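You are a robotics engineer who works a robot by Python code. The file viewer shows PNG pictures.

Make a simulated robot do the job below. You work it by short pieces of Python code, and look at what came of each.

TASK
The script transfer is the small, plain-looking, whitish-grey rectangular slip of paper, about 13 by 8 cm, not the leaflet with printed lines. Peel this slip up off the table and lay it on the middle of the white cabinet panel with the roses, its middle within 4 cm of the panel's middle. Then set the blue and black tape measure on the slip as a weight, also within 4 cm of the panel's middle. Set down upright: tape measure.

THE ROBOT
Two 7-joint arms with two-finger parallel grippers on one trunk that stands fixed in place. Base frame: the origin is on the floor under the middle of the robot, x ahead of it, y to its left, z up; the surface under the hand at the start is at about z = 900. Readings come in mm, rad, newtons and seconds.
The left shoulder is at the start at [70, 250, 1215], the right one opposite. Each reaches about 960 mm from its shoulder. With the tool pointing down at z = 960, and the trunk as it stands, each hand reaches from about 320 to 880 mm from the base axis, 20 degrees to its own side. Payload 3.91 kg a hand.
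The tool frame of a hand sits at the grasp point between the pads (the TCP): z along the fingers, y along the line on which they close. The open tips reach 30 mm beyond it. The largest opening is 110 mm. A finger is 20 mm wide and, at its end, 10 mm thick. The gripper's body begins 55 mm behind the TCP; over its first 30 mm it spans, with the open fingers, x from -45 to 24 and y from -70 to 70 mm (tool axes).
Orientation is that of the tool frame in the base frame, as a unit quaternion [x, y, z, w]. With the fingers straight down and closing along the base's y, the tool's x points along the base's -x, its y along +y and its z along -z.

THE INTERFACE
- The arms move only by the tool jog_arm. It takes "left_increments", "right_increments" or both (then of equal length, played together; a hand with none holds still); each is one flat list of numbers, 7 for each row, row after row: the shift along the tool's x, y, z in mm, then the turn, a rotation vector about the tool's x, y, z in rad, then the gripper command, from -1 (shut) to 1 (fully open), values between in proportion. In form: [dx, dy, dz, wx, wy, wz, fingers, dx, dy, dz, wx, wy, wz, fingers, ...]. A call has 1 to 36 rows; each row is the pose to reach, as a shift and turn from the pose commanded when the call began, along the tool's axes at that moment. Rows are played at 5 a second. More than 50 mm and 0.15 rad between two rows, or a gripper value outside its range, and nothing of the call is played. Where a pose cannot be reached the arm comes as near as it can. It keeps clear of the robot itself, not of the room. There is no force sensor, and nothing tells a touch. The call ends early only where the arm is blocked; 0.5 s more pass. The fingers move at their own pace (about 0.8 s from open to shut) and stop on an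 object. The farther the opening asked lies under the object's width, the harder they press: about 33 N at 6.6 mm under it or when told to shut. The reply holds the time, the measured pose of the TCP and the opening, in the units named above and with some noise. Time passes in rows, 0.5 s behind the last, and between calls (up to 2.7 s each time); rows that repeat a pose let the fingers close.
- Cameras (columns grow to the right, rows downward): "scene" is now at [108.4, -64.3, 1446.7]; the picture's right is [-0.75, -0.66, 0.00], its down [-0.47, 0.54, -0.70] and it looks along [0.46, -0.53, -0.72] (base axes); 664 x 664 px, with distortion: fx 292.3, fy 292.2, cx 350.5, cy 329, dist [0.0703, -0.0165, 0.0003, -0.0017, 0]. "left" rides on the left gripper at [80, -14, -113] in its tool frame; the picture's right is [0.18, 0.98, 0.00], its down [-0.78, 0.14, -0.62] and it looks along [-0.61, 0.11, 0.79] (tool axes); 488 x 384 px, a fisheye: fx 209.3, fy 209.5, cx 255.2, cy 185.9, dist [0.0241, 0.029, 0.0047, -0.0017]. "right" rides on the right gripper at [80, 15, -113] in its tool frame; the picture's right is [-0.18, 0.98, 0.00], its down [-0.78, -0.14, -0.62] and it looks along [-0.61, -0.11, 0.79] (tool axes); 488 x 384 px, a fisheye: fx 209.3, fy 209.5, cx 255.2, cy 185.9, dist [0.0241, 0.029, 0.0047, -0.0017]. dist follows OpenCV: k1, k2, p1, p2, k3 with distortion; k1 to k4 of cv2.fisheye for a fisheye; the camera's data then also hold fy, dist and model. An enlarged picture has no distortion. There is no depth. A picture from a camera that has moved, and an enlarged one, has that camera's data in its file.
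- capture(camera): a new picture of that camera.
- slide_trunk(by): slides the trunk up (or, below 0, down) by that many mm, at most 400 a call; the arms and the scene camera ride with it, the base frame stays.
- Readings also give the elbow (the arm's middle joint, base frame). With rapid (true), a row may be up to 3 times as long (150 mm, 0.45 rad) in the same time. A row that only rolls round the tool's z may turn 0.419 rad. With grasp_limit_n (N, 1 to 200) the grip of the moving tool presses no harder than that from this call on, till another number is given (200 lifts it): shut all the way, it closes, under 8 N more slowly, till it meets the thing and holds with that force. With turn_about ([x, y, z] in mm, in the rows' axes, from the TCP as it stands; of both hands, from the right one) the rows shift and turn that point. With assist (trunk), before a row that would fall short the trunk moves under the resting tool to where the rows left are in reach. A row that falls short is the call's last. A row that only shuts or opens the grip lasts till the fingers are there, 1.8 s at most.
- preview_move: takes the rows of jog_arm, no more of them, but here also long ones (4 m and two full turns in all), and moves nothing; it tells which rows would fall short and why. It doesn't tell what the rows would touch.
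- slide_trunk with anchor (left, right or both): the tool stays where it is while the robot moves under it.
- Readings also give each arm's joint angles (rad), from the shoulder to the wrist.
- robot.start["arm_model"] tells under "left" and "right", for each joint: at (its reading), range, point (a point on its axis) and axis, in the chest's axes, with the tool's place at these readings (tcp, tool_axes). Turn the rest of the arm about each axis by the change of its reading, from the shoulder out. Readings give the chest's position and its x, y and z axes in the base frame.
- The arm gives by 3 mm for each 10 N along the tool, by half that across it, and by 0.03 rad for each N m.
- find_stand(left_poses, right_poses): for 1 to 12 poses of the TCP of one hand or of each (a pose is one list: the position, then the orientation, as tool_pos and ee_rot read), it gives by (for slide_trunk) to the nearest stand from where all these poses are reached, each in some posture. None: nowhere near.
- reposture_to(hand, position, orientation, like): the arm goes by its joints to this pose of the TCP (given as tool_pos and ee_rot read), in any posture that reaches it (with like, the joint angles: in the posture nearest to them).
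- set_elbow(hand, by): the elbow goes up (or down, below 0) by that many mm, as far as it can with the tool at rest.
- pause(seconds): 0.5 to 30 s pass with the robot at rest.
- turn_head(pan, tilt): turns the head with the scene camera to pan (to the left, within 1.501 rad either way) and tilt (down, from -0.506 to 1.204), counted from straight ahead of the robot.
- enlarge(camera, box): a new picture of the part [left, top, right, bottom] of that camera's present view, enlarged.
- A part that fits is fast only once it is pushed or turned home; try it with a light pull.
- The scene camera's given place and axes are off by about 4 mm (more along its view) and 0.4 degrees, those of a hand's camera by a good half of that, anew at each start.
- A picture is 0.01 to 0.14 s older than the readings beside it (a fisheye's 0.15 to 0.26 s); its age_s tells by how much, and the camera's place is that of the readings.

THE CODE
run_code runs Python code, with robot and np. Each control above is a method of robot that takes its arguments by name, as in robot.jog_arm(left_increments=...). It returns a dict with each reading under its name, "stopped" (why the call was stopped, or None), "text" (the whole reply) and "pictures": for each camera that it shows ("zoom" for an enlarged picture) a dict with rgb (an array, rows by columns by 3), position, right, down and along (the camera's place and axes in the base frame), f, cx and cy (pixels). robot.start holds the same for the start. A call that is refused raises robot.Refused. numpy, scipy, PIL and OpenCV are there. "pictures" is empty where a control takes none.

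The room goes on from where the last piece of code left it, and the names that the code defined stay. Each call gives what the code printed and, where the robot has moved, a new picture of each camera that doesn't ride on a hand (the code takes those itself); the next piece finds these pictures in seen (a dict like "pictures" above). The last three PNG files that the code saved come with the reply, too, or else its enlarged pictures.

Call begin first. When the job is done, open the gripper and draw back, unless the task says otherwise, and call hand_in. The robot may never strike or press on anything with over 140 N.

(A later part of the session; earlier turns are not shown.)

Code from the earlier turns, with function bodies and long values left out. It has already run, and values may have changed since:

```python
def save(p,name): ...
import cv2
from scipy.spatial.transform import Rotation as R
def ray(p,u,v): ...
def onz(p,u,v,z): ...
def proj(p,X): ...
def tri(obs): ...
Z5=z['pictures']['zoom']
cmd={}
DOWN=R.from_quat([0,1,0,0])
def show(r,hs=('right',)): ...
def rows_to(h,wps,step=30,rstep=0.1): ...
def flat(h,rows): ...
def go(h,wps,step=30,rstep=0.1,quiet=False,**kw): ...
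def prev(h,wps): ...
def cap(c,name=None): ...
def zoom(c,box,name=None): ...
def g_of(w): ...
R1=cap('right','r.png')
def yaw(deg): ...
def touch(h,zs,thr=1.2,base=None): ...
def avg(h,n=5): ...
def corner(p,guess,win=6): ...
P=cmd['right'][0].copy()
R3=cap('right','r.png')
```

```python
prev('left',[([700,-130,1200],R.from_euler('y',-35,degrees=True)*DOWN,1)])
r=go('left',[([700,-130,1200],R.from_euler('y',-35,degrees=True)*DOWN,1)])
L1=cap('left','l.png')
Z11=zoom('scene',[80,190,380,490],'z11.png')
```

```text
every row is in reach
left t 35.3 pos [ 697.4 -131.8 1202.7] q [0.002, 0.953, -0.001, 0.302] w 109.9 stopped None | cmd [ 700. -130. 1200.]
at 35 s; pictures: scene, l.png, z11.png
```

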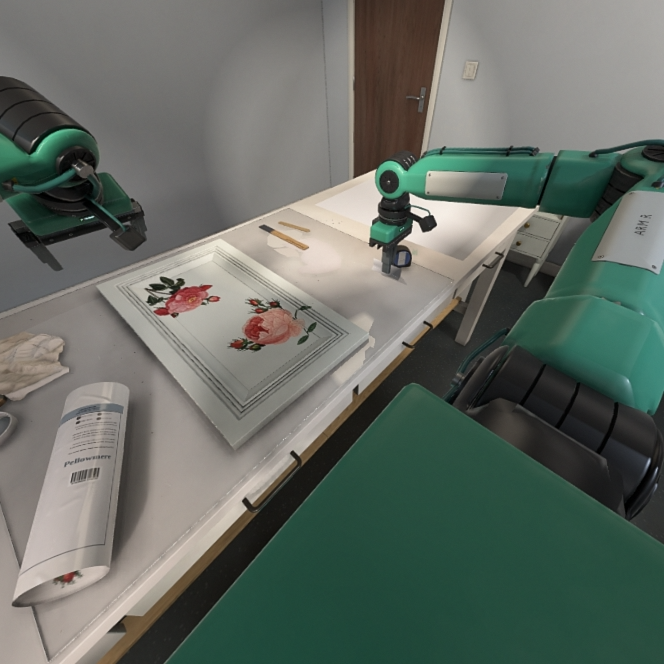

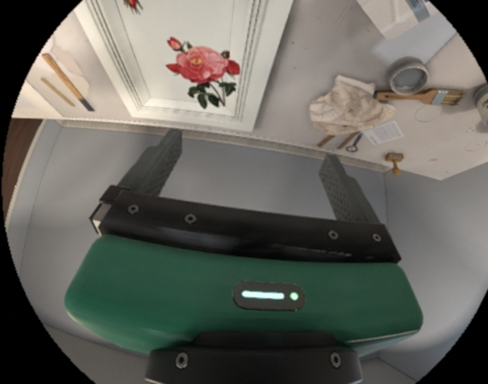

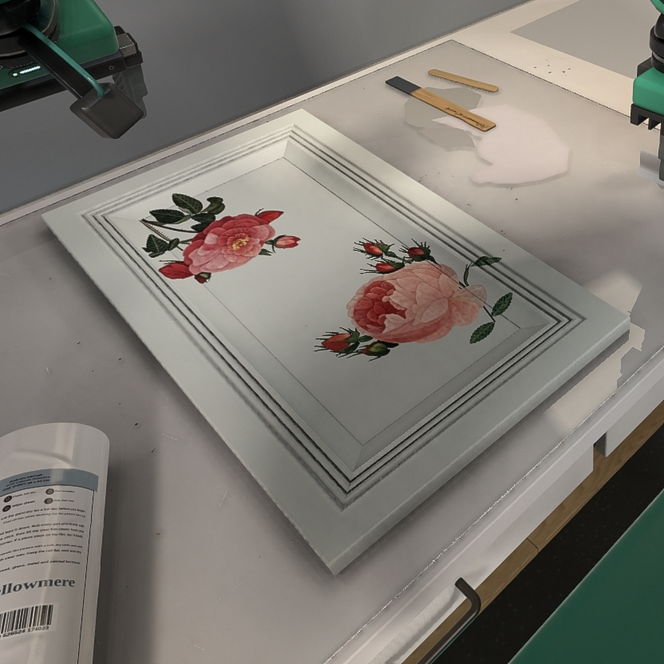

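```python
ZA=zoom('left',[100,0,290,170],'za.png')
r=go('left',[([600,-130,1250],R.from_euler('y',-14,degrees=True)*DOWN,1)])
L2=cap('left')
ZB=zoom('left',[60,0,300,200],'zb.png')
save(L2,'l.png')
```

```text
left t 37.0 pos [ 595.6 -128.3 1248.8] q [-0.001, 0.992, 0.002, 0.124] w 109.9 stopped None | cmd [ 600. -130. 1250.]
at 37 s; pictures: scene, za.png, zb.png, l.png
```

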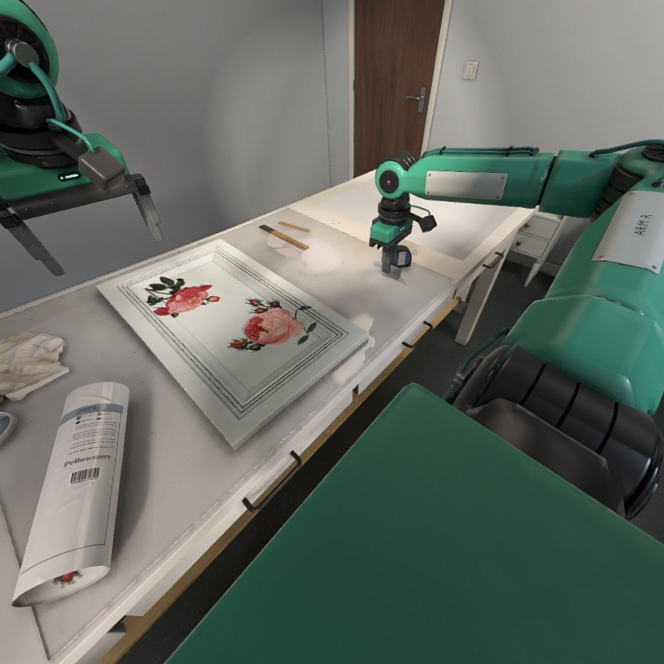

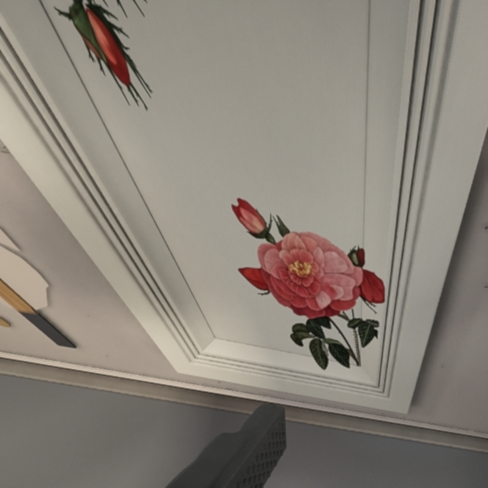

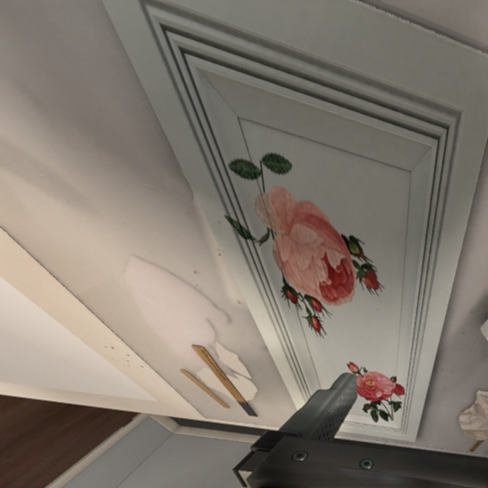

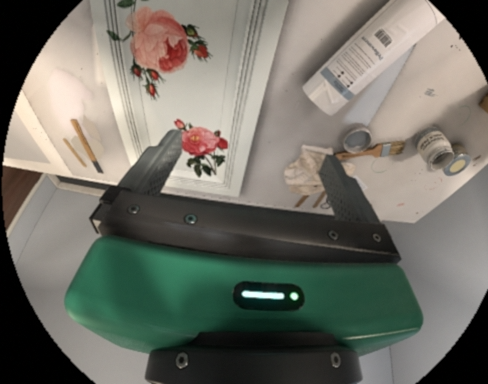

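```python
print('far left',tri([(ZA,408,413),(Z11,41,214)]),tri([(ZB,415,441),(ZA,408,413)]))
print('far right',tri([(ZA,178,372),(Z11,301,109)]))
print('near right',tri([(Z5,49,77),(Z11,629,318)]),tri([(Z5,49,77),(R3,350,70),(R1,386,36)]))
print('near left',tri([(Z5,417,187),(Z11,331,561)]))
print('rose ctr',tri([(ZA,300,269),(Z11,239,243),(ZB,374,387)]))
print('bud',tri([(ZA,112,52),(Z11,373,249),(ZB,316,325)]))
print('field near right',tri([(ZB,239,118),(Z11,521,328),(Z5,198,222)]))
print('field near left',tri([(ZB,411,172),(Z11,362,445),(Z5,353,260)]))
print('field far right',tri([(ZA,215,338),(Z11,283,157)]))
for zz in (915,920):
    c4=np.array([onz(ZA,408,413,zz),onz(ZA,178,372,zz),onz(Z5,49,77,zz),onz(Z5,417,187,zz)]); print(c4,c4.mean(0))
    c4=np.array([onz(Z11,*c,zz) for c in [(41,214),(301,109),(629,318),(331,561)]]); print(c4,c4.mean(0))
```

```text
far left (array([1106.75, -110.56,  912.54]), [1.8946623888198597, 1.8946623888196867]) (array([1144.49, -109.8 ,  887.34]), [0.5515954256635276, 0.5515954256635327])
far right (array([1058.27, -470.28,  936.01]), [1.7365175396277095, 1.7365175396276902])
near right (array([ 405.58, -470.17,  924.18]), [3.185458584498635, 3.1854585844985004]) (array([ 406.73, -482.6 ,  916.73]), [2.510162664399383, 0.7804878397013219, 2.593291193665687])
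near left (array([412.43, -97.21, 926.46]), [0.5159135100493603, 0.5159135100493613])
rose ctr (array([ 876.05, -257.92,  903.12]), [7.939836425941385, 2.7964802120540404, 8.096380454806889])
bud (array([ 730.95, -364.05,  908.08]), [1.053244024206366, 4.327458002747091, 3.4064116477052493])
field near right (array([ 492.91, -389.65,  910.55]), [1.6626284562834575, 3.291351017666843, 1.6409661249832634])
field near left (array([ 496.58, -184.13,  910.72]), [2.152887591481274, 3.510010029005161, 1.4779059824706031])
field far right (array([ 984.7 , -391.04,  920.27]), [2.4592610988367127, 2.4592610988364694])
[[1099.93 -112.07  915.  ]
 [1094.55 -494.48  915.  ]
 [ 403.79 -484.46  915.  ]
 [ 409.98  -98.95  915.  ]] [ 752.06 -297.49  915.  ]
[[1105.37 -109.34  915.  ]
 [1093.81 -485.1   915.  ]
 [ 408.72 -473.38  915.  ]
 [ 419.06  -97.39  915.  ]] [ 756.74 -291.3   915.  ]
[[1091.93 -112.57  920.  ]
 [1086.63 -489.25  920.  ]
 [ 404.95 -479.13  920.  ]
 [ 411.06  -98.42  920.  ]] [ 748.64 -294.84  920.  ]
[[1095.99 -108.92  920.  ]
 [1084.54 -481.14  920.  ]
 [ 405.9  -469.53  920.  ]
 [ 416.14  -97.09  920.  ]] [ 750.64 -289.17  920.  ]
at 37 s; pictures: none, as the robot has not moved
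```

```python
r=go('left',[([520,130,1220],DOWN,1)])
Q=yaw(-1)
prev('right',[([750,-285,1050],Q,None),([750,-261,942],Q,None)])
r=go('right',[([750,-285,1050],Q,None)],step=14)
R4=cap('right','r.png')
Z9=zoom('right',[140,20,380,260],'z9.png')
Z10=zoom('scene',[160,220,300,360],'z10.png')
print(r['text'])
```

```text
left t 40.2 pos [ 519.6  134.8 1222.2] q [-0.001, 1.0, -0.002, 0.001] w 109.9 stopped None | cmd [ 520.  130. 1220.]
every row is in reach
right t 50.1 pos [ 749.2 -284.7 1049.4] q [0.008, 1.0, -0.002, 0.0] w 3.7 stopped None | cmd [ 750. -285. 1050.]
time: 50.1
left_tool_pos: [519.6, 134.8, 1221.0]
left_ee_rot: [-0.001, 1.0, -0.003, 0.001]
left_grip_width: 109.9
left_joint angles: [1.887, 0.637, -1.445, 1.845, -1.237, 1.792, -1.878]
left_elbow: [387.1, 472.6, 1327.8]
right_tool_pos: [749.2, -284.7, 1049.4]
right_ee_rot: [0.008, 1.0, -0.002, 0.0]
right_grip_width: 3.7
right_joint angles: [1.562, 0.585, -1.484, 1.117, 1.524, -1.641, 0.548]
right_elbow: [416.0, -455.1, 1215.4]
right joints allow a turn about the tool's z of: [2.443, -3.491]
trunk travel left (down, up): [-650.0, 290.0]
chest position: [5.7, 0.1, 1217.8]
chest axes: [[1.0, 0.0, -0.0045], [0.0, 1.0, 0.0003], [0.0045, -0.0003, 1.0]]
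head pan, tilt: [-0.848, 0.792]
at 50 s; pictures: scene, r.png, z9.png, z10.png
```

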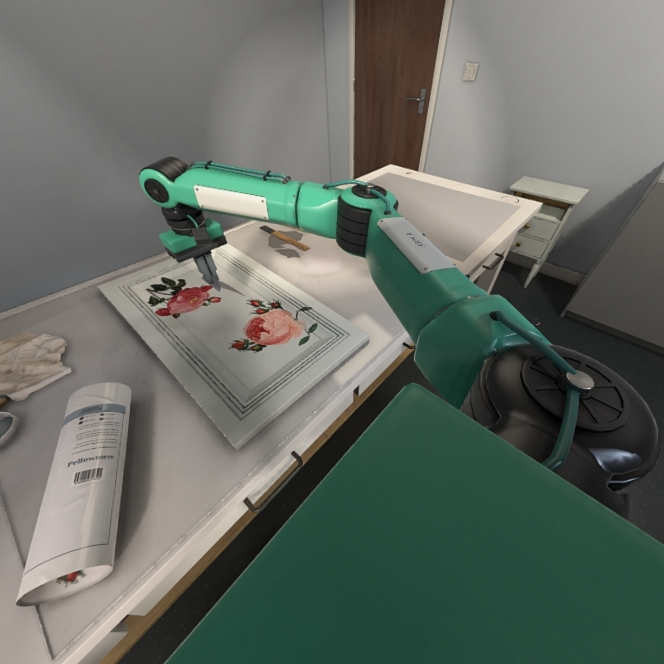

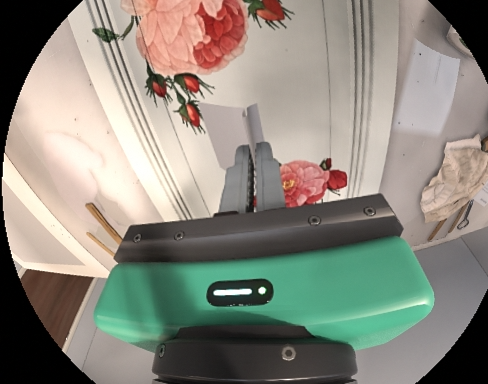

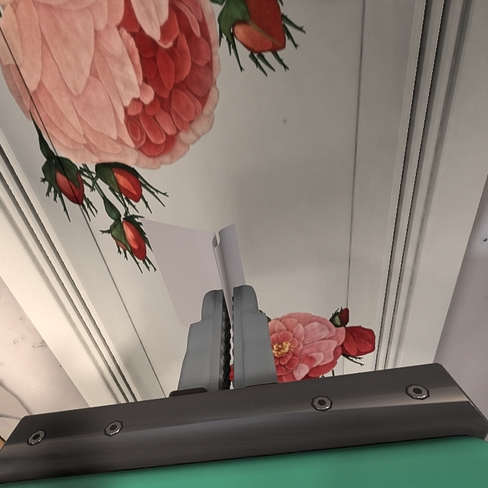

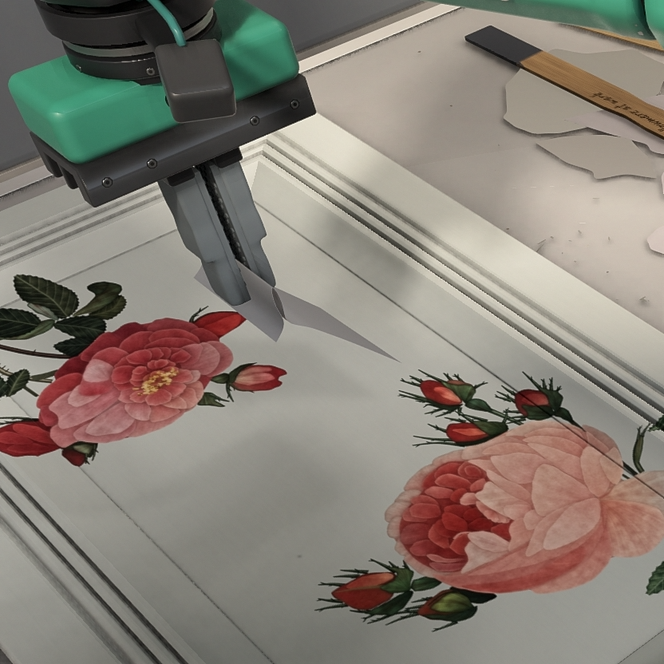

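```python
ZC=Z9
r=go('right',[([750,-275,985],None,None)],step=8)
ZD=zoom('right',[140,20,380,260],'zd.png')
Z10=zoom('scene',[160,220,300,360],'z10.png')
```

```text
right t 52.4 pos [ 751.1 -276.4  985.9] q [0.008, 1.0, -0.002, 0.0] w 3.7 stopped None | cmd [ 750. -275.  985.]
at 52 s; pictures: scene, zd.png, z10.png
```

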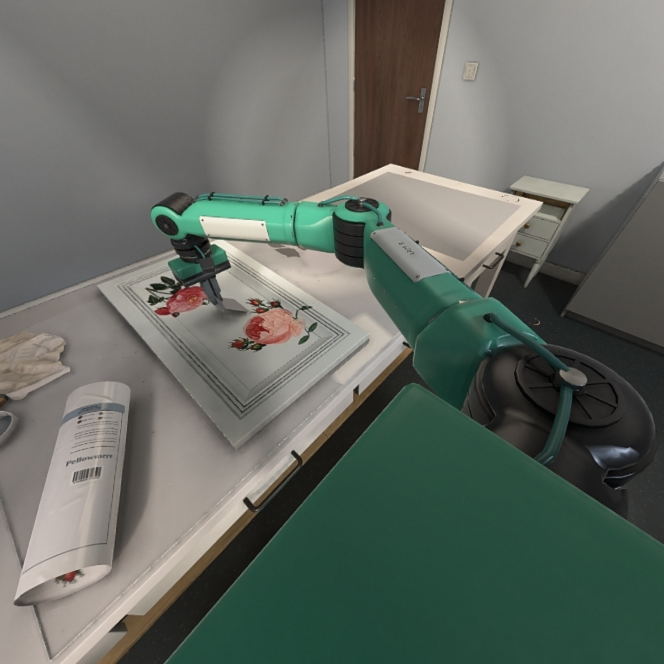

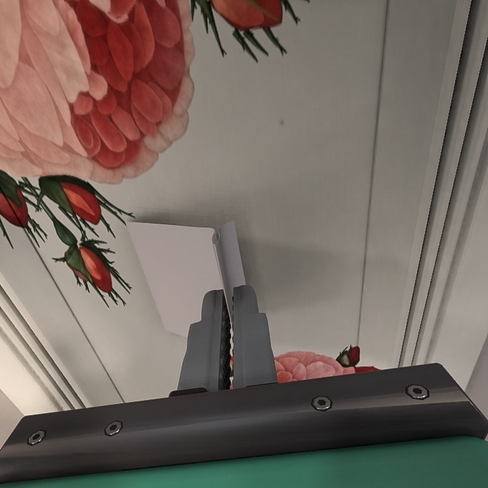

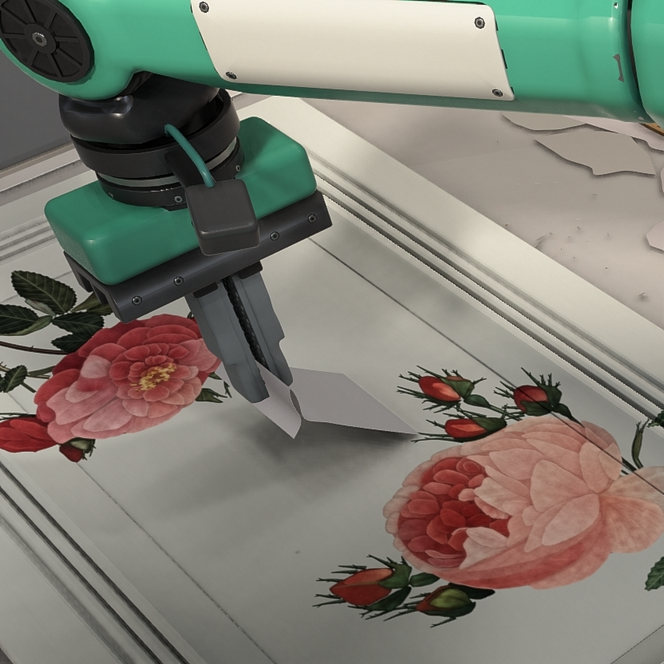

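```python
def matches(pa,pb,n=200):
    sift=cv2.SIFT_create()
    ga=cv2.cvtColor(np.asarray(pa['rgb']).astype(np.uint8),cv2.COLOR_RGB2GRAY); gb=cv2.cvtColor(np.asarray(pb['rgb']).astype(np.uint8),cv2.COLOR_RGB2GRAY)
    ka,da=sift.detectAndCompute(ga,None); kb,db=sift.detectAndCompute(gb,None)
    out=[]
    for m,nn in cv2.BFMatcher().knnMatch(da,db,k=2):
        if m.distance<0.7*nn.distance: out.append((ka[m.queryIdx].pt,kb[m.trainIdx].pt))
    return out
pts=[]
for a,b in matches(ZC,ZD):
    if np.hypot(a[0]-b[0],a[1]-b[1])<25: continue
    X,e=tri([(ZC,*a),(ZD,*b)])
    if e[0]<1.5: pts.append(X)
pts=np.array(pts); print(len(pts),np.median(pts,0),np.percentile(pts[:,2],[10,25,50,75,90]))
print(tri([(ZD,282,122),(Z10,297,551)]))
print(onz(ZD,374,200,915),onz(ZD,60,290,915))
```

```text
116 [ 684.69 -345.39  911.04] [904.72 910.02 911.04 915.12 927.82]
(array([ 680.81, -235.28,  902.06]), [2.173454534317662, 2.173454534317729])
[ 723.86 -192.35  915.  ] [ 740.1  -392.18  915.  ]
at 52 s; pictures: none, as the robot has not moved
```

```python
r=go('right',[([750,-261,952],None,None)],step=5)
for zz in (948,946,945,944,943):
    P=cmd['right'][0].copy(); P[2]=zz
    go('right',[(P,None,None)],quiet=True)
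    a=avg('right',4); print(zz,a,a[2]-zz)
    if a[2]-zz>2.2: break
ZD=zoom('right',[140,20,380,260],'zd.png')
Z10=zoom('scene',[180,260,280,360],'z10.png')
```

```text
right t 54.6 pos [ 750.5 -261.7  953.3] q [0.008, 1.0, -0.002, 0.0] w 3.7 stopped None | cmd [ 750. -261.  952.]
948 [ 749.7 -261.4  949.2] 1.2000000000000455
946 [ 750.1  -261.45  947.2 ] 1.2000000000000455
945 [ 749.6 -260.7  946.4] 1.3999999999999773
944 [ 749.6  -262.    942.57] -1.4250000000000682
943 [ 748.48 -261.48  943.83] 0.8250000000000455
at 67 s; pictures: scene, zd.png, z10.png
```

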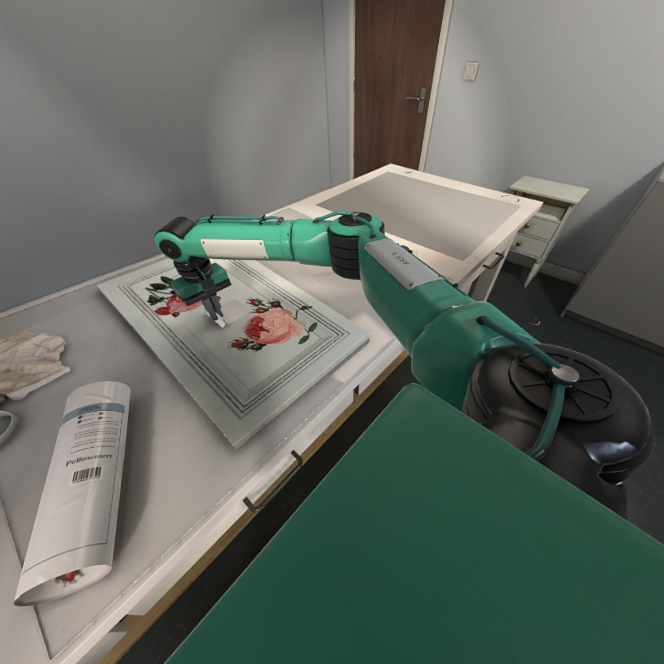

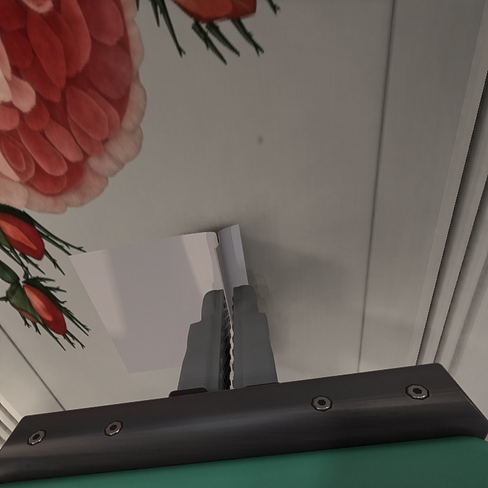

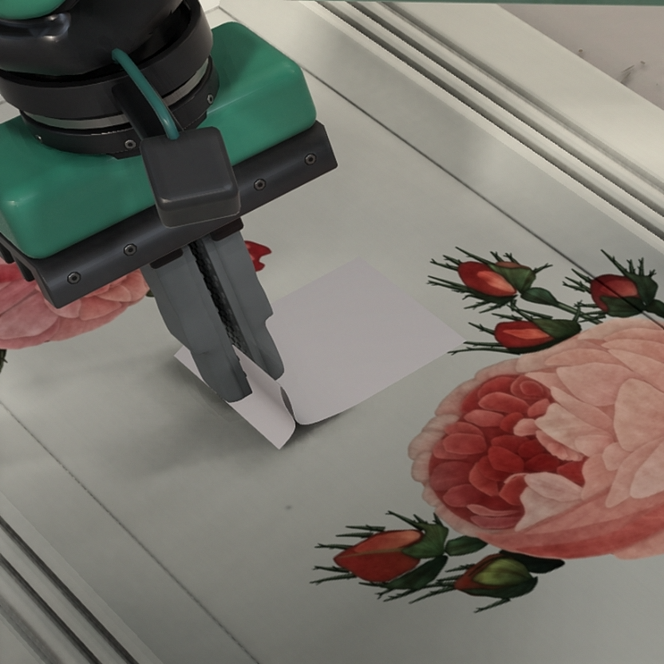

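```python
for zz in (941.5,940,939,938,937):
    P=cmd['right'][0].copy(); P[2]=zz
    go('right',[(P,None,None)],quiet=True)
    a=avg('right',4); print(zz,a,a[2]-zz)
    if a[2]-zz>1.9: break
ZD=zoom('right',[140,20,380,260],'zd.png')
Z10=zoom('scene',[190,280,260,350],'z10.png')
```

```text
941.5 [ 750.28 -260.88  942.17] 0.6749999999999545
940 [ 749.9  -261.77  939.95] -0.049999999999954525
939 [ 750.4  -259.77  939.35] 0.34999999999990905
938 [ 750.1  -259.9   939.12] 1.125
937 [ 749.35 -261.02  938.07] 1.0749999999999318
at 80 s; pictures: scene, zd.png, z10.png
```

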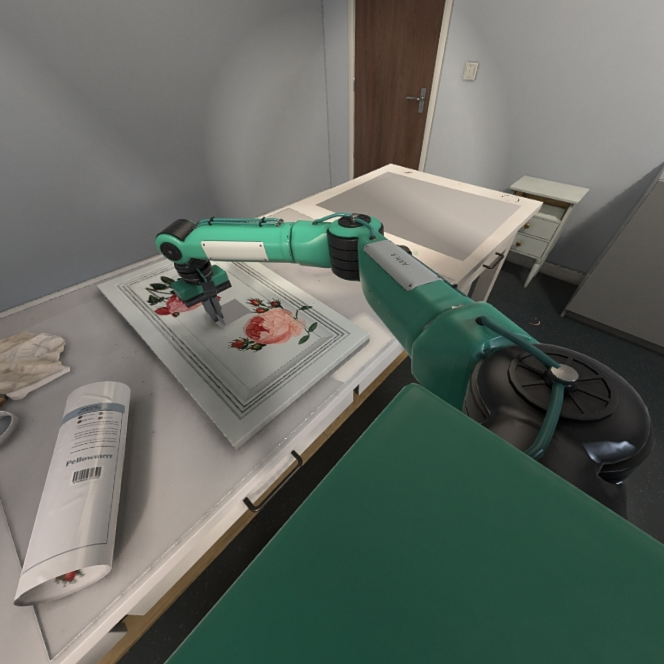

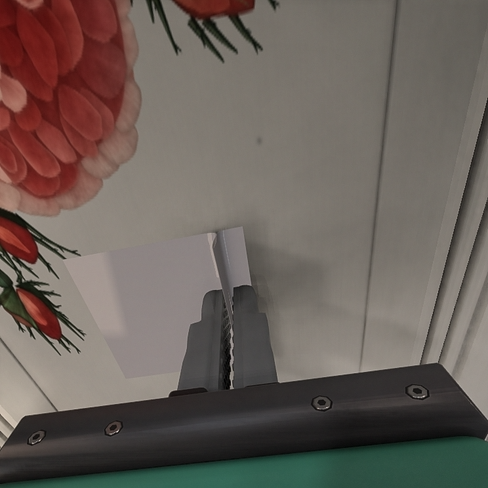

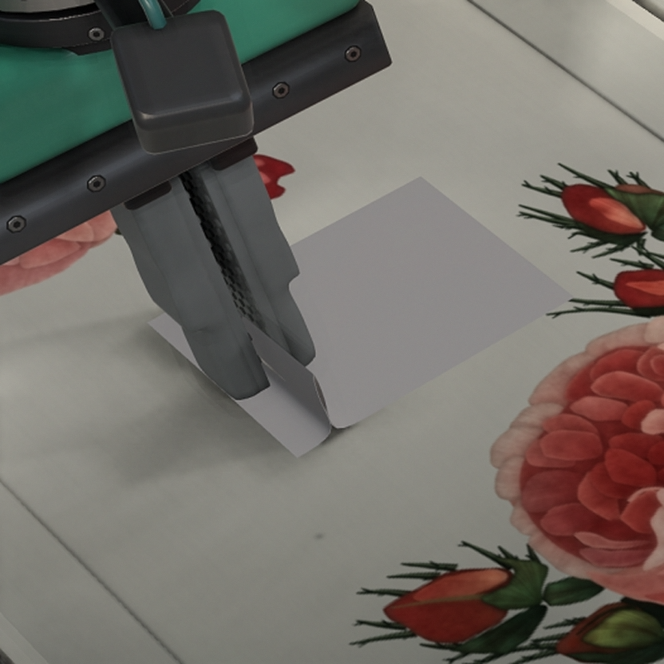

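```python
r=go('right',[(None,None,g_of(46),10)])
ZD=zoom('right',[140,20,380,260],'zd.png')
Z10=zoom('scene',[190,280,260,350],'z10.png')
```

```text
right t 86.7 pos [ 749.4 -261.1  937.2] q [0.008, 1.0, -0.001, 0.0] w 46.2 stopped None | cmd [ 750. -261.  937.]
at 87 s; pictures: scene, zd.png, z10.png
```

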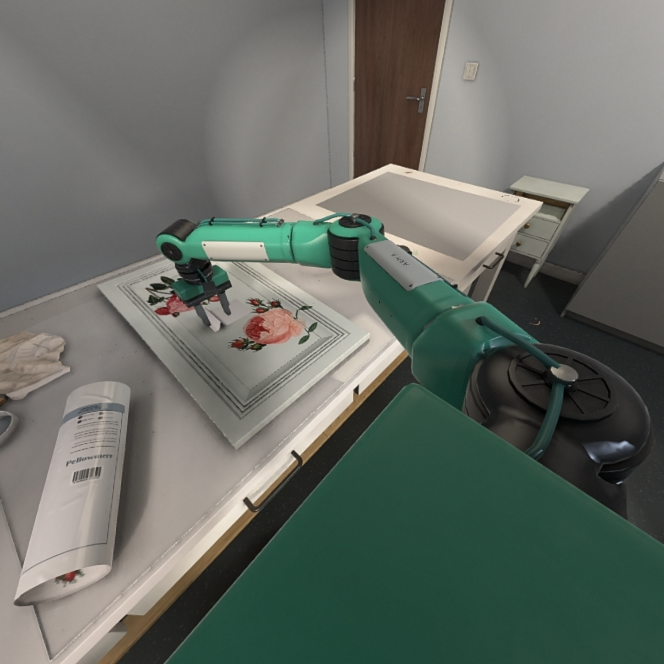

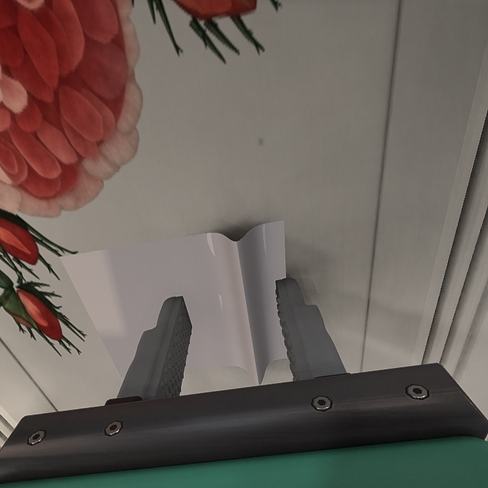

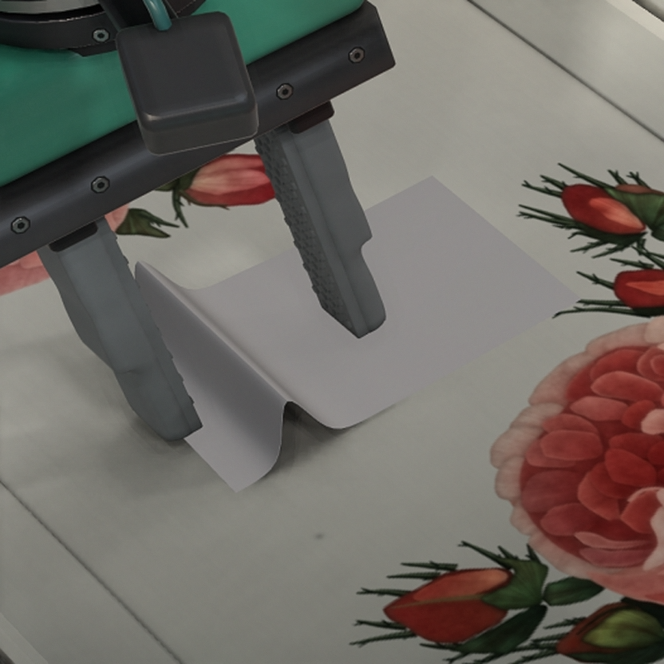

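```python
r=go('right',[([750,-261,950],None,None,4),([765,-275,985],None,None,3)])
robot.pause(seconds=3)
ZD=zoom('right',[160,40,340,220],'zd.png')
Z10=zoom('scene',[190,280,260,350],'z10.png')
```

```text
right t 88.5 pos [ 764.6 -273.9  983.9] q [0.008, 1.0, -0.001, -0.001] w 46.2 stopped None | cmd [ 765. -275.  985.]
at 91 s; pictures: scene, zd.png, z10.png
```

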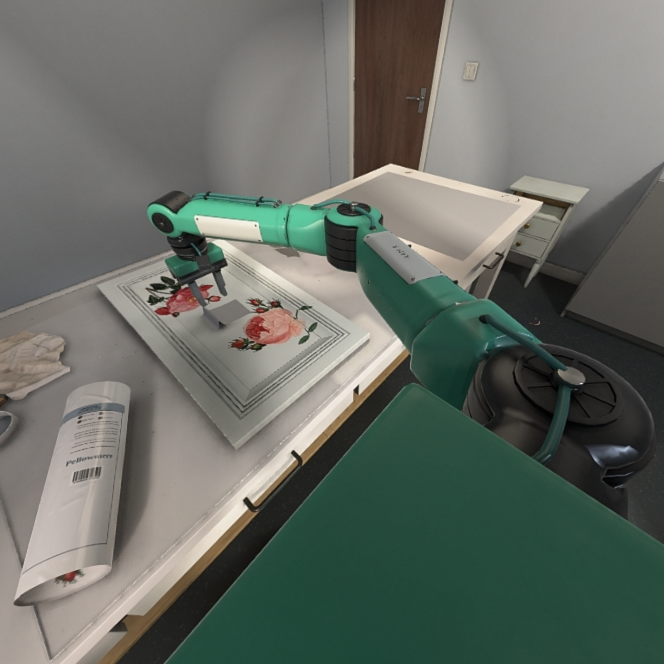

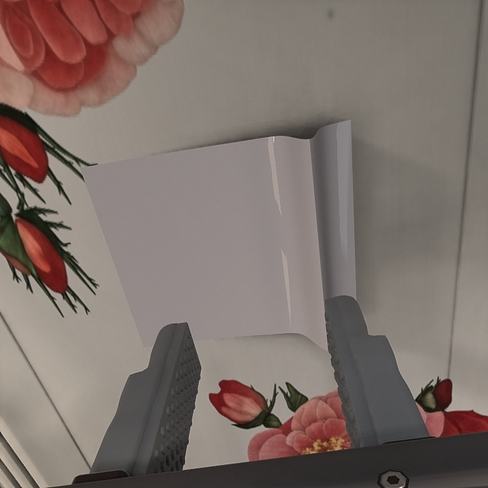

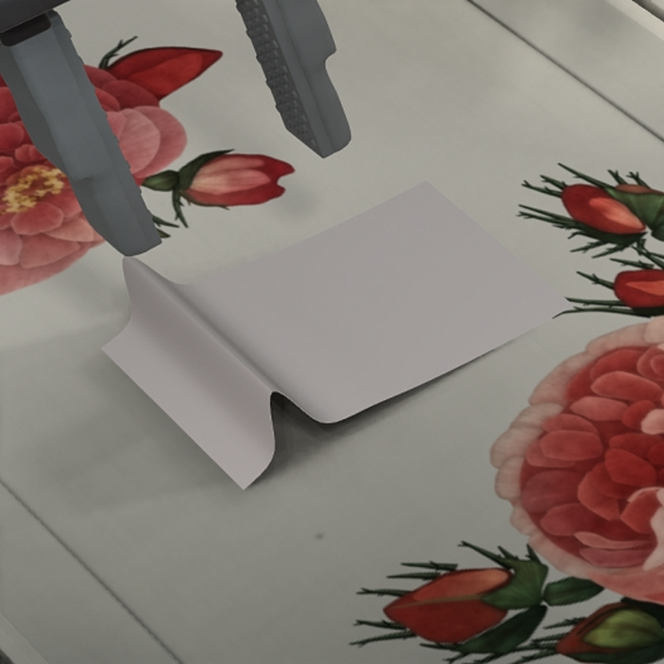

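```python
for nm,a,b in [('-y near',(81,168),(568,302)),('+y near',(351,120),(245,490)),('apex near',(311,140),(275,391)),('valley near',(276,136),(328,423)),('-y far',(143,347),(427,181))]:
    print(nm,tri([(ZD,*a),(Z10,*b)]),onz(ZD,*a,906))
print('spot',onz(ZD,331,14,906),onz(Z10,319,536,906),tri([(ZD,331,14),(Z10,319,536)]))
```

```text
-y near (array([ 709.28, -333.8 ,  902.44]), [2.10979411031764, 2.1097941103176563]) [ 708.74 -334.68  906.  ]
+y near (array([ 714.33, -230.69,  898.87]), [0.48554667981104027, 0.48554667981102695]) [ 713.13 -232.18  906.  ]
apex near (array([ 713.93, -248.08,  923.87]), [0.3197250471672652, 0.3197250471672601]) [ 716.59 -247.16  906.  ]
valley near (array([ 713.39, -258.46,  904.88]), [1.245535090845077, 1.2455350908451477]) [ 712.8  -259.63  906.  ]
-y far (array([ 793.52, -340.7 ,  896.73]), [2.1509556312044738, 2.15095563120464]) [ 788.7 -339.2  906. ]
spot [ 682.61 -236.34  906.  ] [ 677.11 -231.91  906.  ] (array([ 682.87, -234.67,  900.05]), [0.9965131397685909, 0.996513139768565])
at 91 s; pictures: none, as the robot has not moved
```

```python
Q=yaw(-3)
r=go('right',[([751,-256,965],Q,g_of(30),4),([751,-256,941],None,None,6)])
for zz in (938,936.5,935,933.5,932,931):
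    P=cmd['right'][0].copy(); P[2]=zz
    go('right',[(P,None,None)],quiet=True)
    a=avg('right',3); print(zz,a,a[2]-zz)
    if a[2]-zz>2.0: break
ZD=zoom('right',[160,60,340,240],'zd.png')
Z10=zoom('scene',[190,280,260,350],'z10.png')
```

```text
right t 93.9 pos [ 750.7 -258.3  942.4] q [0.028, 1.0, 0.002, 0.0] w 29.8 stopped None | cmd [ 751. -256.  941.]
938 [ 751.3  -257.27  939.7 ] 1.7000000000001592
936.5 [ 750.53 -255.2   937.3 ] 0.7999999999998408
935 [ 750.8 -254.3  937. ] 2.0
933.5 [ 750.8 -254.3  936.9] 3.3999999999999773
at 102 s; pictures: scene, zd.png, z10.png
```

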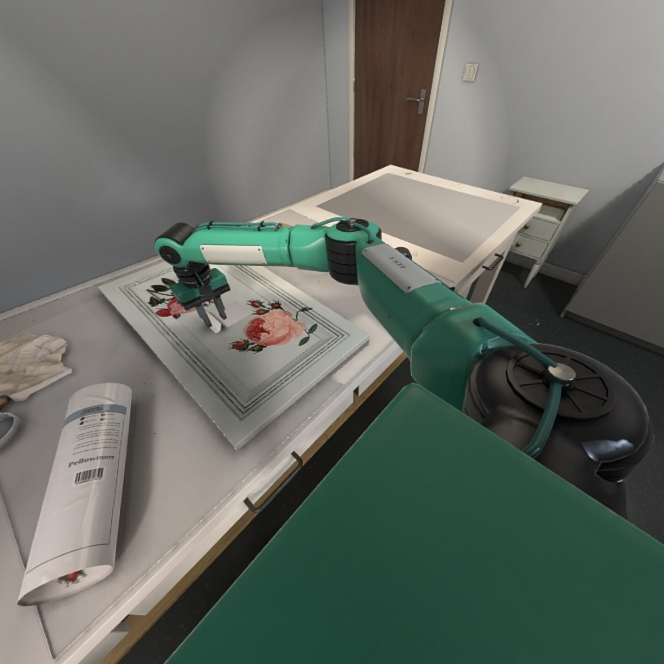

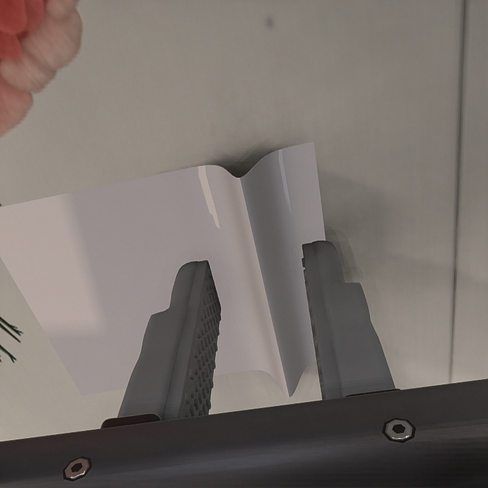

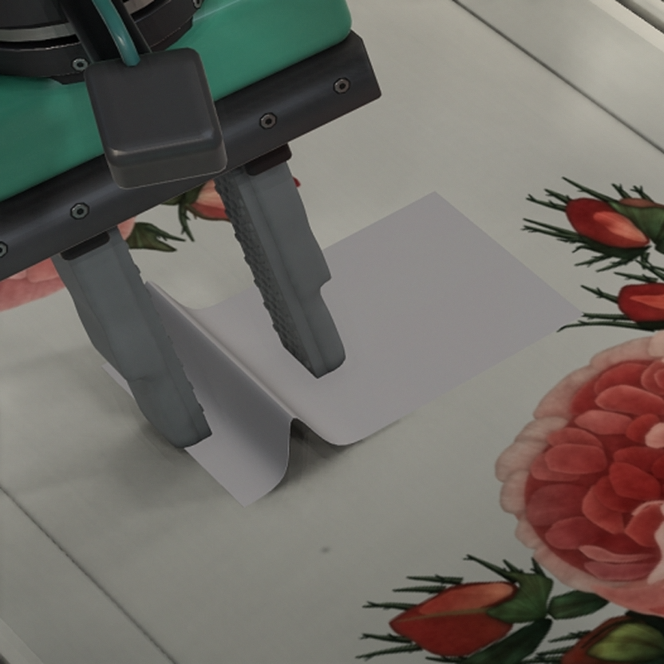

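```python
r=go('right',[([751,-261,933.5],None,g_of(54),10)])
ZD=zoom('right',[160,60,340,240],'zd.png')
Z10=zoom('scene',[190,280,260,350],'z10.png')
```

```text
right t 104.0 pos [ 749.4 -261.5  936.7] q [0.026, 1.0, 0.0, 0.002] w 53.7 stopped None | cmd [ 751.  -261.   933.5]
at 104 s; pictures: scene, zd.png, z10.png
```

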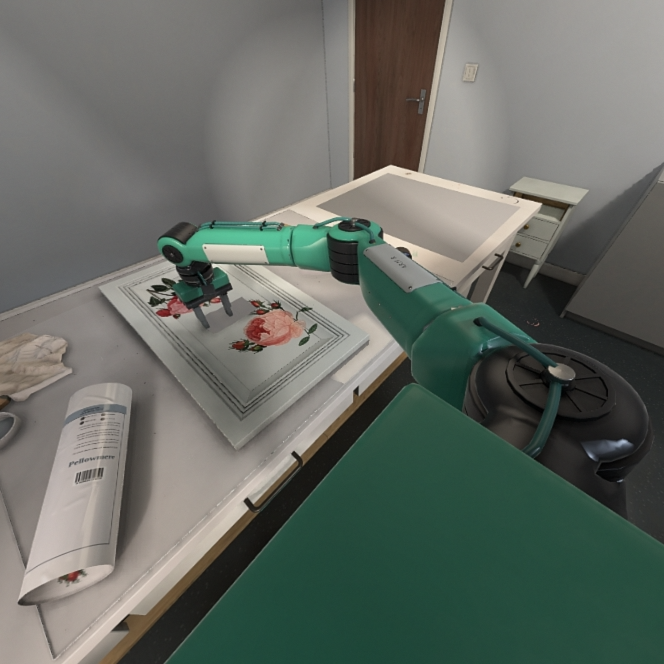

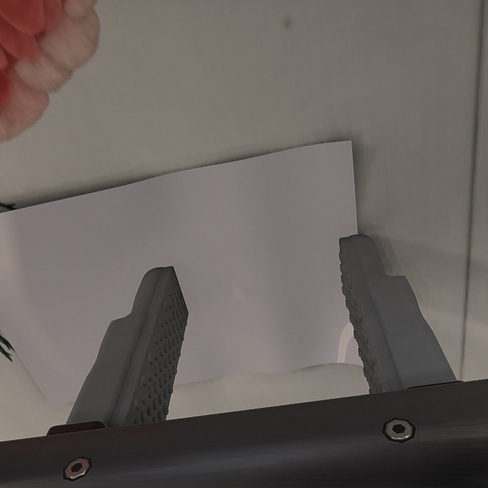

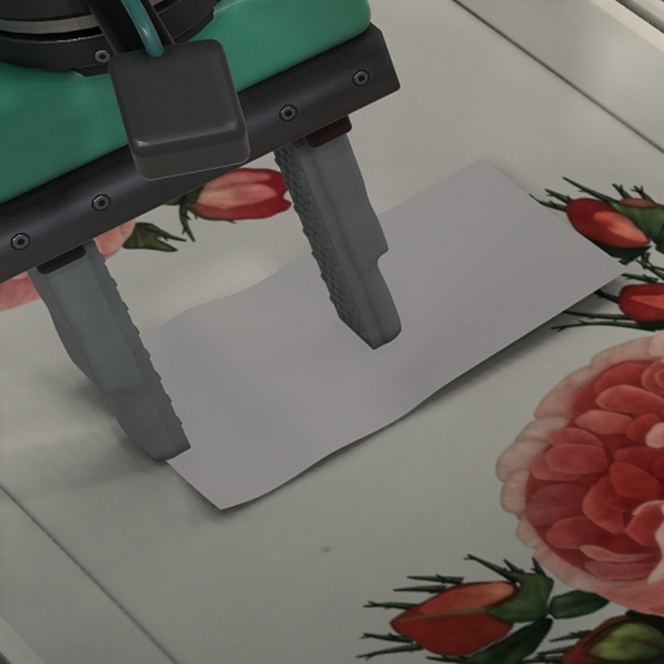

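```python
r=go('right',[(None,None,g_of(57.5),1),(None,None,None,5)])
r=go('right',[([751,-261,945],None,None,5),([775,-285,990],None,None,4)])
robot.pause(seconds=2)
ZD=zoom('right',[160,20,340,200],'zd.png')
Z10=zoom('scene',[190,280,260,350],'z10.png')
```

```text
right t 105.3 pos [ 749.3 -261.8  936.7] q [0.026, 1.0, 0.0, 0.002] w 57.5 stopped None | cmd [ 751.  -261.   933.5]
right t 107.6 pos [ 774.1 -283.   990.5] q [0.026, 1.0, 0.001, 0.001] w 57.7 stopped None | cmd [ 775. -285.  990.]
at 110 s; pictures: scene, zd.png, z10.png
```

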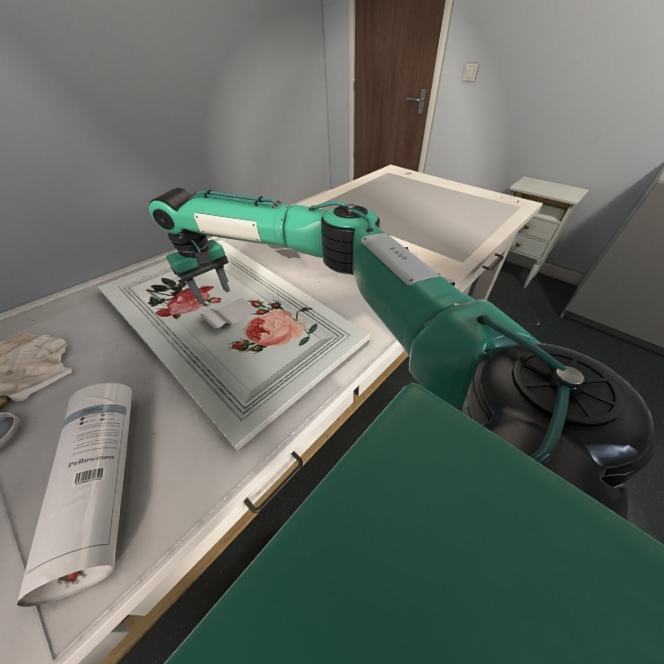

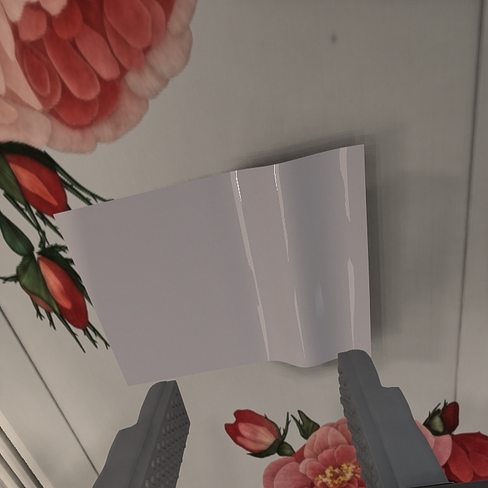

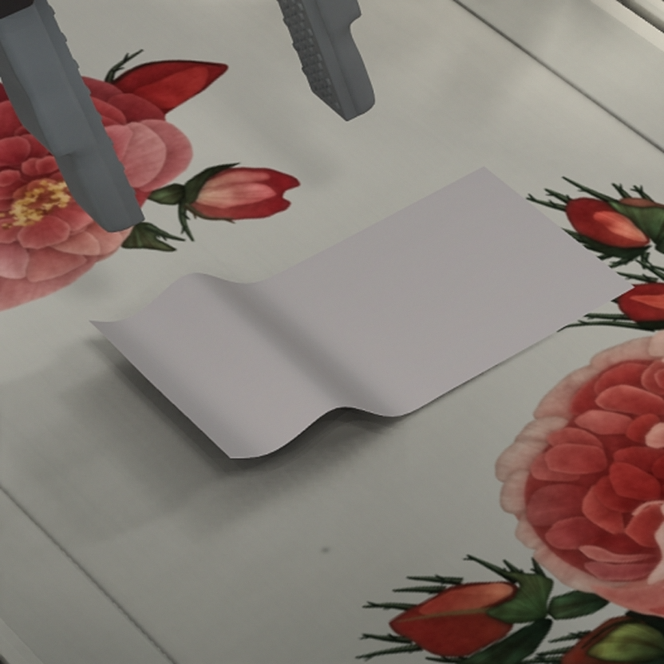

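```python
for nm,a,b in [('-y near',(54,213),(635,287)),('+y near',(364,144),(231,458)),('-y far',(129,385),(484,167))]:
    print(nm,tri([(ZD,*a),(Z10,*b)]),onz(ZD,*a,906))
r=go('right',[([760,-300,1080],None,1),([560,-790,1080],DOWN,1)],step=40)
R5=cap('right','r.png')
c=proj(R5,[535,-812,935]); print(c)
ZE=zoom('right',[c[0]-55,c[1]-55,c[0]+55,c[1]+55],'ze.png')
c=proj(cap('scene'),[535,-812,935])
ZF=zoom('scene',[c[0]-28,c[1]-28,c[0]+28,c[1]+28],'zf.png')
```

```text
-y near (array([ 706.97, -353.69,  901.61]), [2.078239133227738, 2.0782391332276915]) [ 706.63 -354.01  906.  ]
+y near (array([ 712.2 , -230.69,  918.01]), [0.9209098414995155, 0.9209098414994269]) [ 712.79 -229.34  906.  ]
-y far (array([ 789.91, -357.59,  899.22]), [2.164368480888481, 2.1643684808884096]) [ 787.   -356.85  906.  ]
right t 114.0 pos [ 561.2 -786.9 1082.6] q [0.002, 1.0, -0.001, -0.003] w 109.8 stopped None | cmd [ 560. -790. 1080.]
[233.38  94.74]
at 114 s; pictures: scene, r.png, ze.png, zf.png
```

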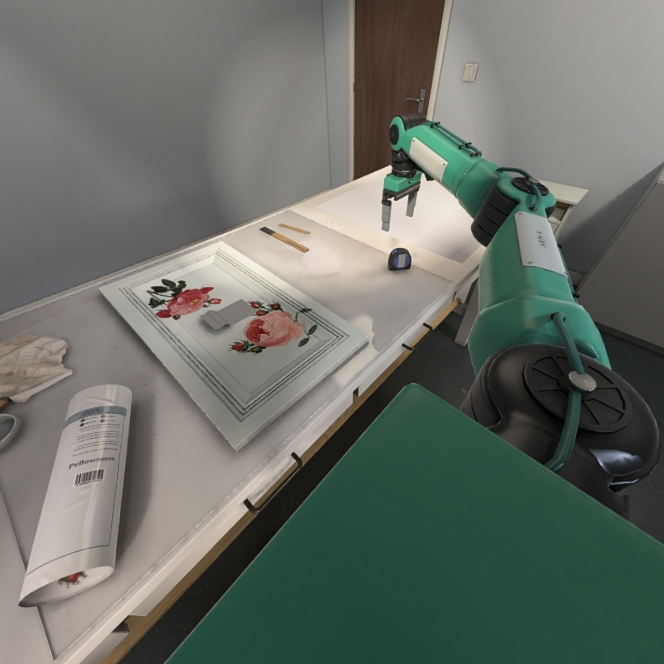

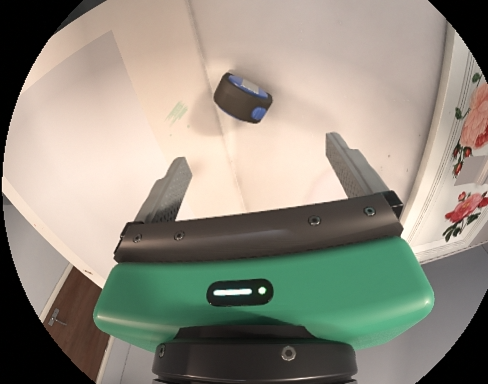

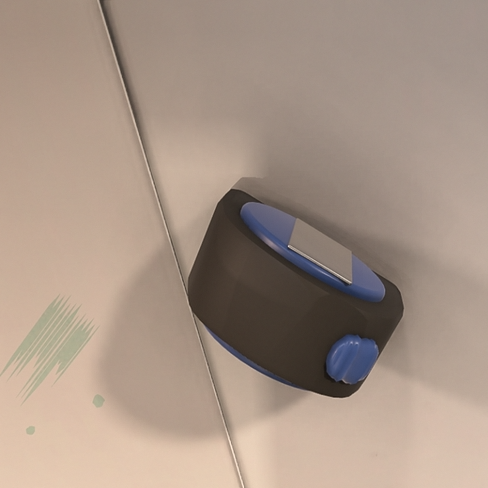

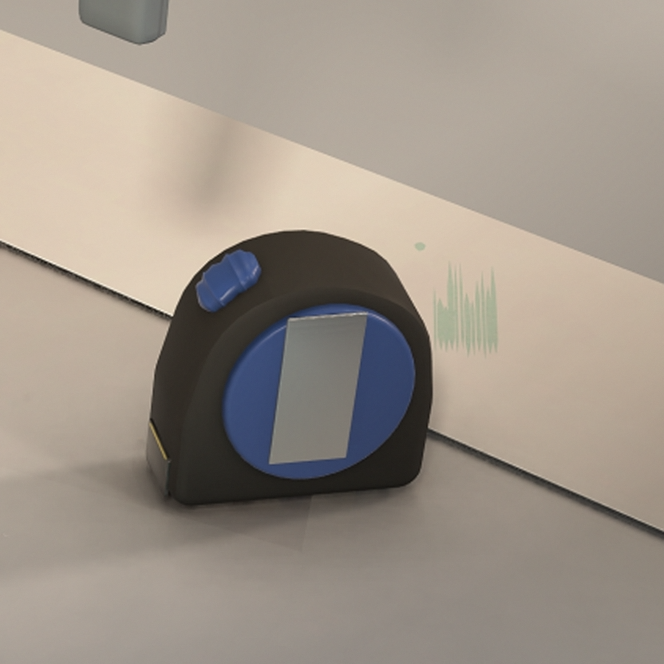

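```python
for nm,a,b in [('clip top -y',(287,246),(367,313)),('clip top +y',(351,283),(289,318)),('clip bot -y',(296,218),(347,457)),('clip bot +y',(352,253),(269,463)),('button',(352,358),(228,278)),('dot',(98,401),(420,246))]:
    print(nm,tri([(ZE,*a),(ZF,*b)]))
print(onz(ZF,183,504,900),onz(ZF,415,485,900))
prev('right',[([540,-805,1040],yaw(56),1),([540,-805,945],yaw(56),1)])
r=go('right',[([545,-795,1040],yaw(56),1)])
R6=cap('right','r.png')
c=proj(R6,[535,-812,935]); print(c)
ZG=zoom('right',[c[0]-60,c[1]-60,c[0]+60,c[1]+60],'zg.png')
print(r['text'])
```

```text
clip top -y (array([ 521.47, -798.74,  953.06]), [0.625012389009943, 0.6250123890099823])
clip top +y (array([ 535.02, -781.29,  954.16]), [0.7984805605981632, 0.7984805605981753])
clip bot -y (array([ 520.66, -798.21,  908.31]), [0.8067644505323228, 0.8067644505321876])
clip bot +y (array([ 535.03, -780.66,  908.93]), [1.0918086437583792, 1.0918086437583208])
button (array([ 557.58, -784.88,  955.7 ]), [0.7286820586428144, 0.7286820586427727])
dot (array([ 564.15, -891.22,  917.29]), [5.048624258500226, 5.048624258500101])
[ 547.14 -760.3   900.  ] [ 504.12 -810.69  900.  ]
every row is in reach
right t 116.5 pos [ 545.4 -795.2 1041.1] q [-0.469, 0.883, 0.0, -0.002] w 109.8 stopped None | cmd [ 545. -795. 1040.]
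[251.06 106.61]
time: 116.5
left_tool_pos: [519.9, 133.9, 1221.9]
left_ee_rot: [-0.001, 1.0, -0.002, 0.001]
left_grip_width: 109.9
left_joint angles: [1.878, 0.642, -1.457, 1.854, -1.25, 1.777, -1.88]
left_elbow: [385.8, 472.9, 1329.3]
right_tool_pos: [545.4, -795.2, 1041.1]
right_ee_rot: [-0.469, 0.883, 0.0, -0.002]
right_grip_width: 109.8
right_joint angles: [1.471, 1.26, -1.379, 0.848, 1.48, -1.621, -1.395]
right_elbow: [208.2, -623.7, 1216.0]
right joints allow a turn about the tool's z of: [4.363, -1.571]
trunk travel left (down, up): [-655.0, 285.0]
chest position: [4.8, -2.8, 1228.0]
chest axes: [[1.0, 0.0, -0.0035], [0.0, 1.0, 0.0017], [0.0035, -0.0017, 1.0]]
head pan, tilt: [-0.848, 0.792]
at 116 s; pictures: scene, r.png, zg.png
```

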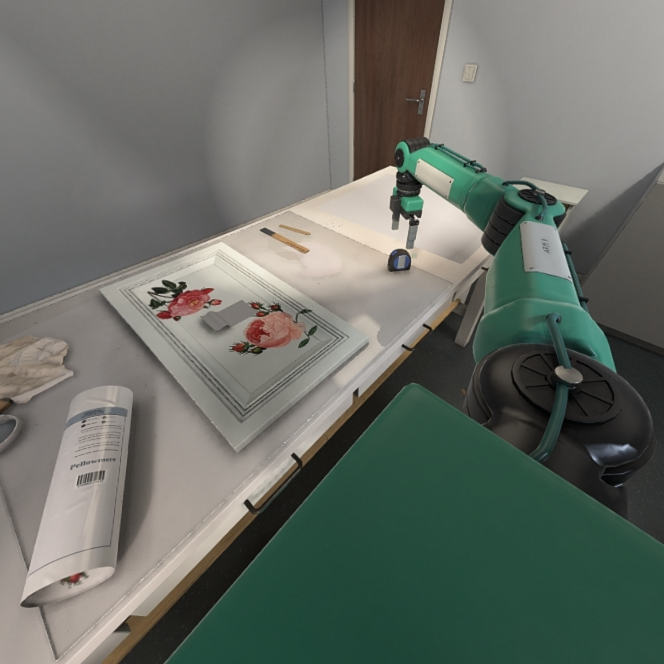

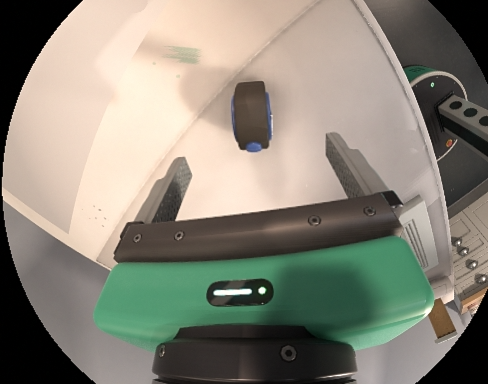

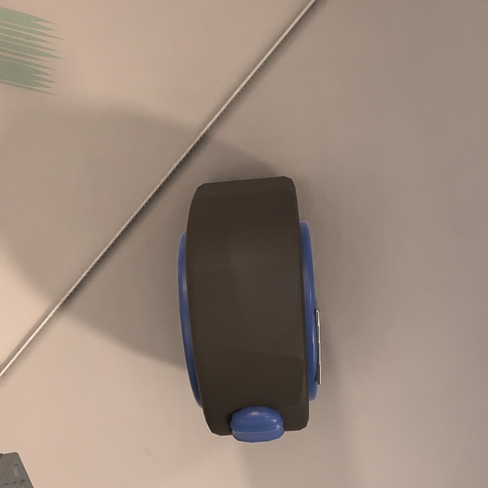

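```python
print('button',tri([(ZE,352,358),(ZG,257,424)]))
print('clip top',tri([(ZE,287,246),(ZG,318,310)]),tri([(ZE,351,283),(ZG,321,384)]))
for nm,a,zz in [('left blue',(179,290),945),('left blue2',(185,370),945),('back L',(196,185),903),('back R',(292,178),903)]:
    print(nm,onz(ZG,*a,zz))
TC=np.array([543.5,-802.5])
r=go('right',[([*TC,1005],yaw(51),g_of(85),3)])
R7=cap('right','r.png')
ZH=zoom('right',[160,50,350,240],'zh.png')
c=proj(cap('scene'),[535,-812,965])
ZF2=zoom('scene',[c[0]-40,c[1]-40,c[0]+40,c[1]+40],'zf.png')
```

```text
button (array([ 557.03, -784.42,  961.45]), [0.5547824040211875, 0.5547824040211881])
clip top (array([ 520.84, -797.6 ,  961.77]), [0.2573812604196138, 0.2573812604196898]) (array([ 534.39, -780.76,  962.01]), [0.38439856831386465, 0.38439856831386054])
left blue [ 549.46 -825.61  945.  ]
left blue2 [ 566.66 -807.81  945.  ]
back L [ 532.95 -838.09  903.  ]
back R [ 509.27 -817.84  903.  ]
right t 117.5 pos [ 542.8 -804.8 1005.8] q [-0.43, 0.903, 0.001, -0.003] w 94.9 stopped None | cmd [ 543.5 -802.5 1005. ]
at 118 s; pictures: scene, r.png, zh.png, zf.png
```

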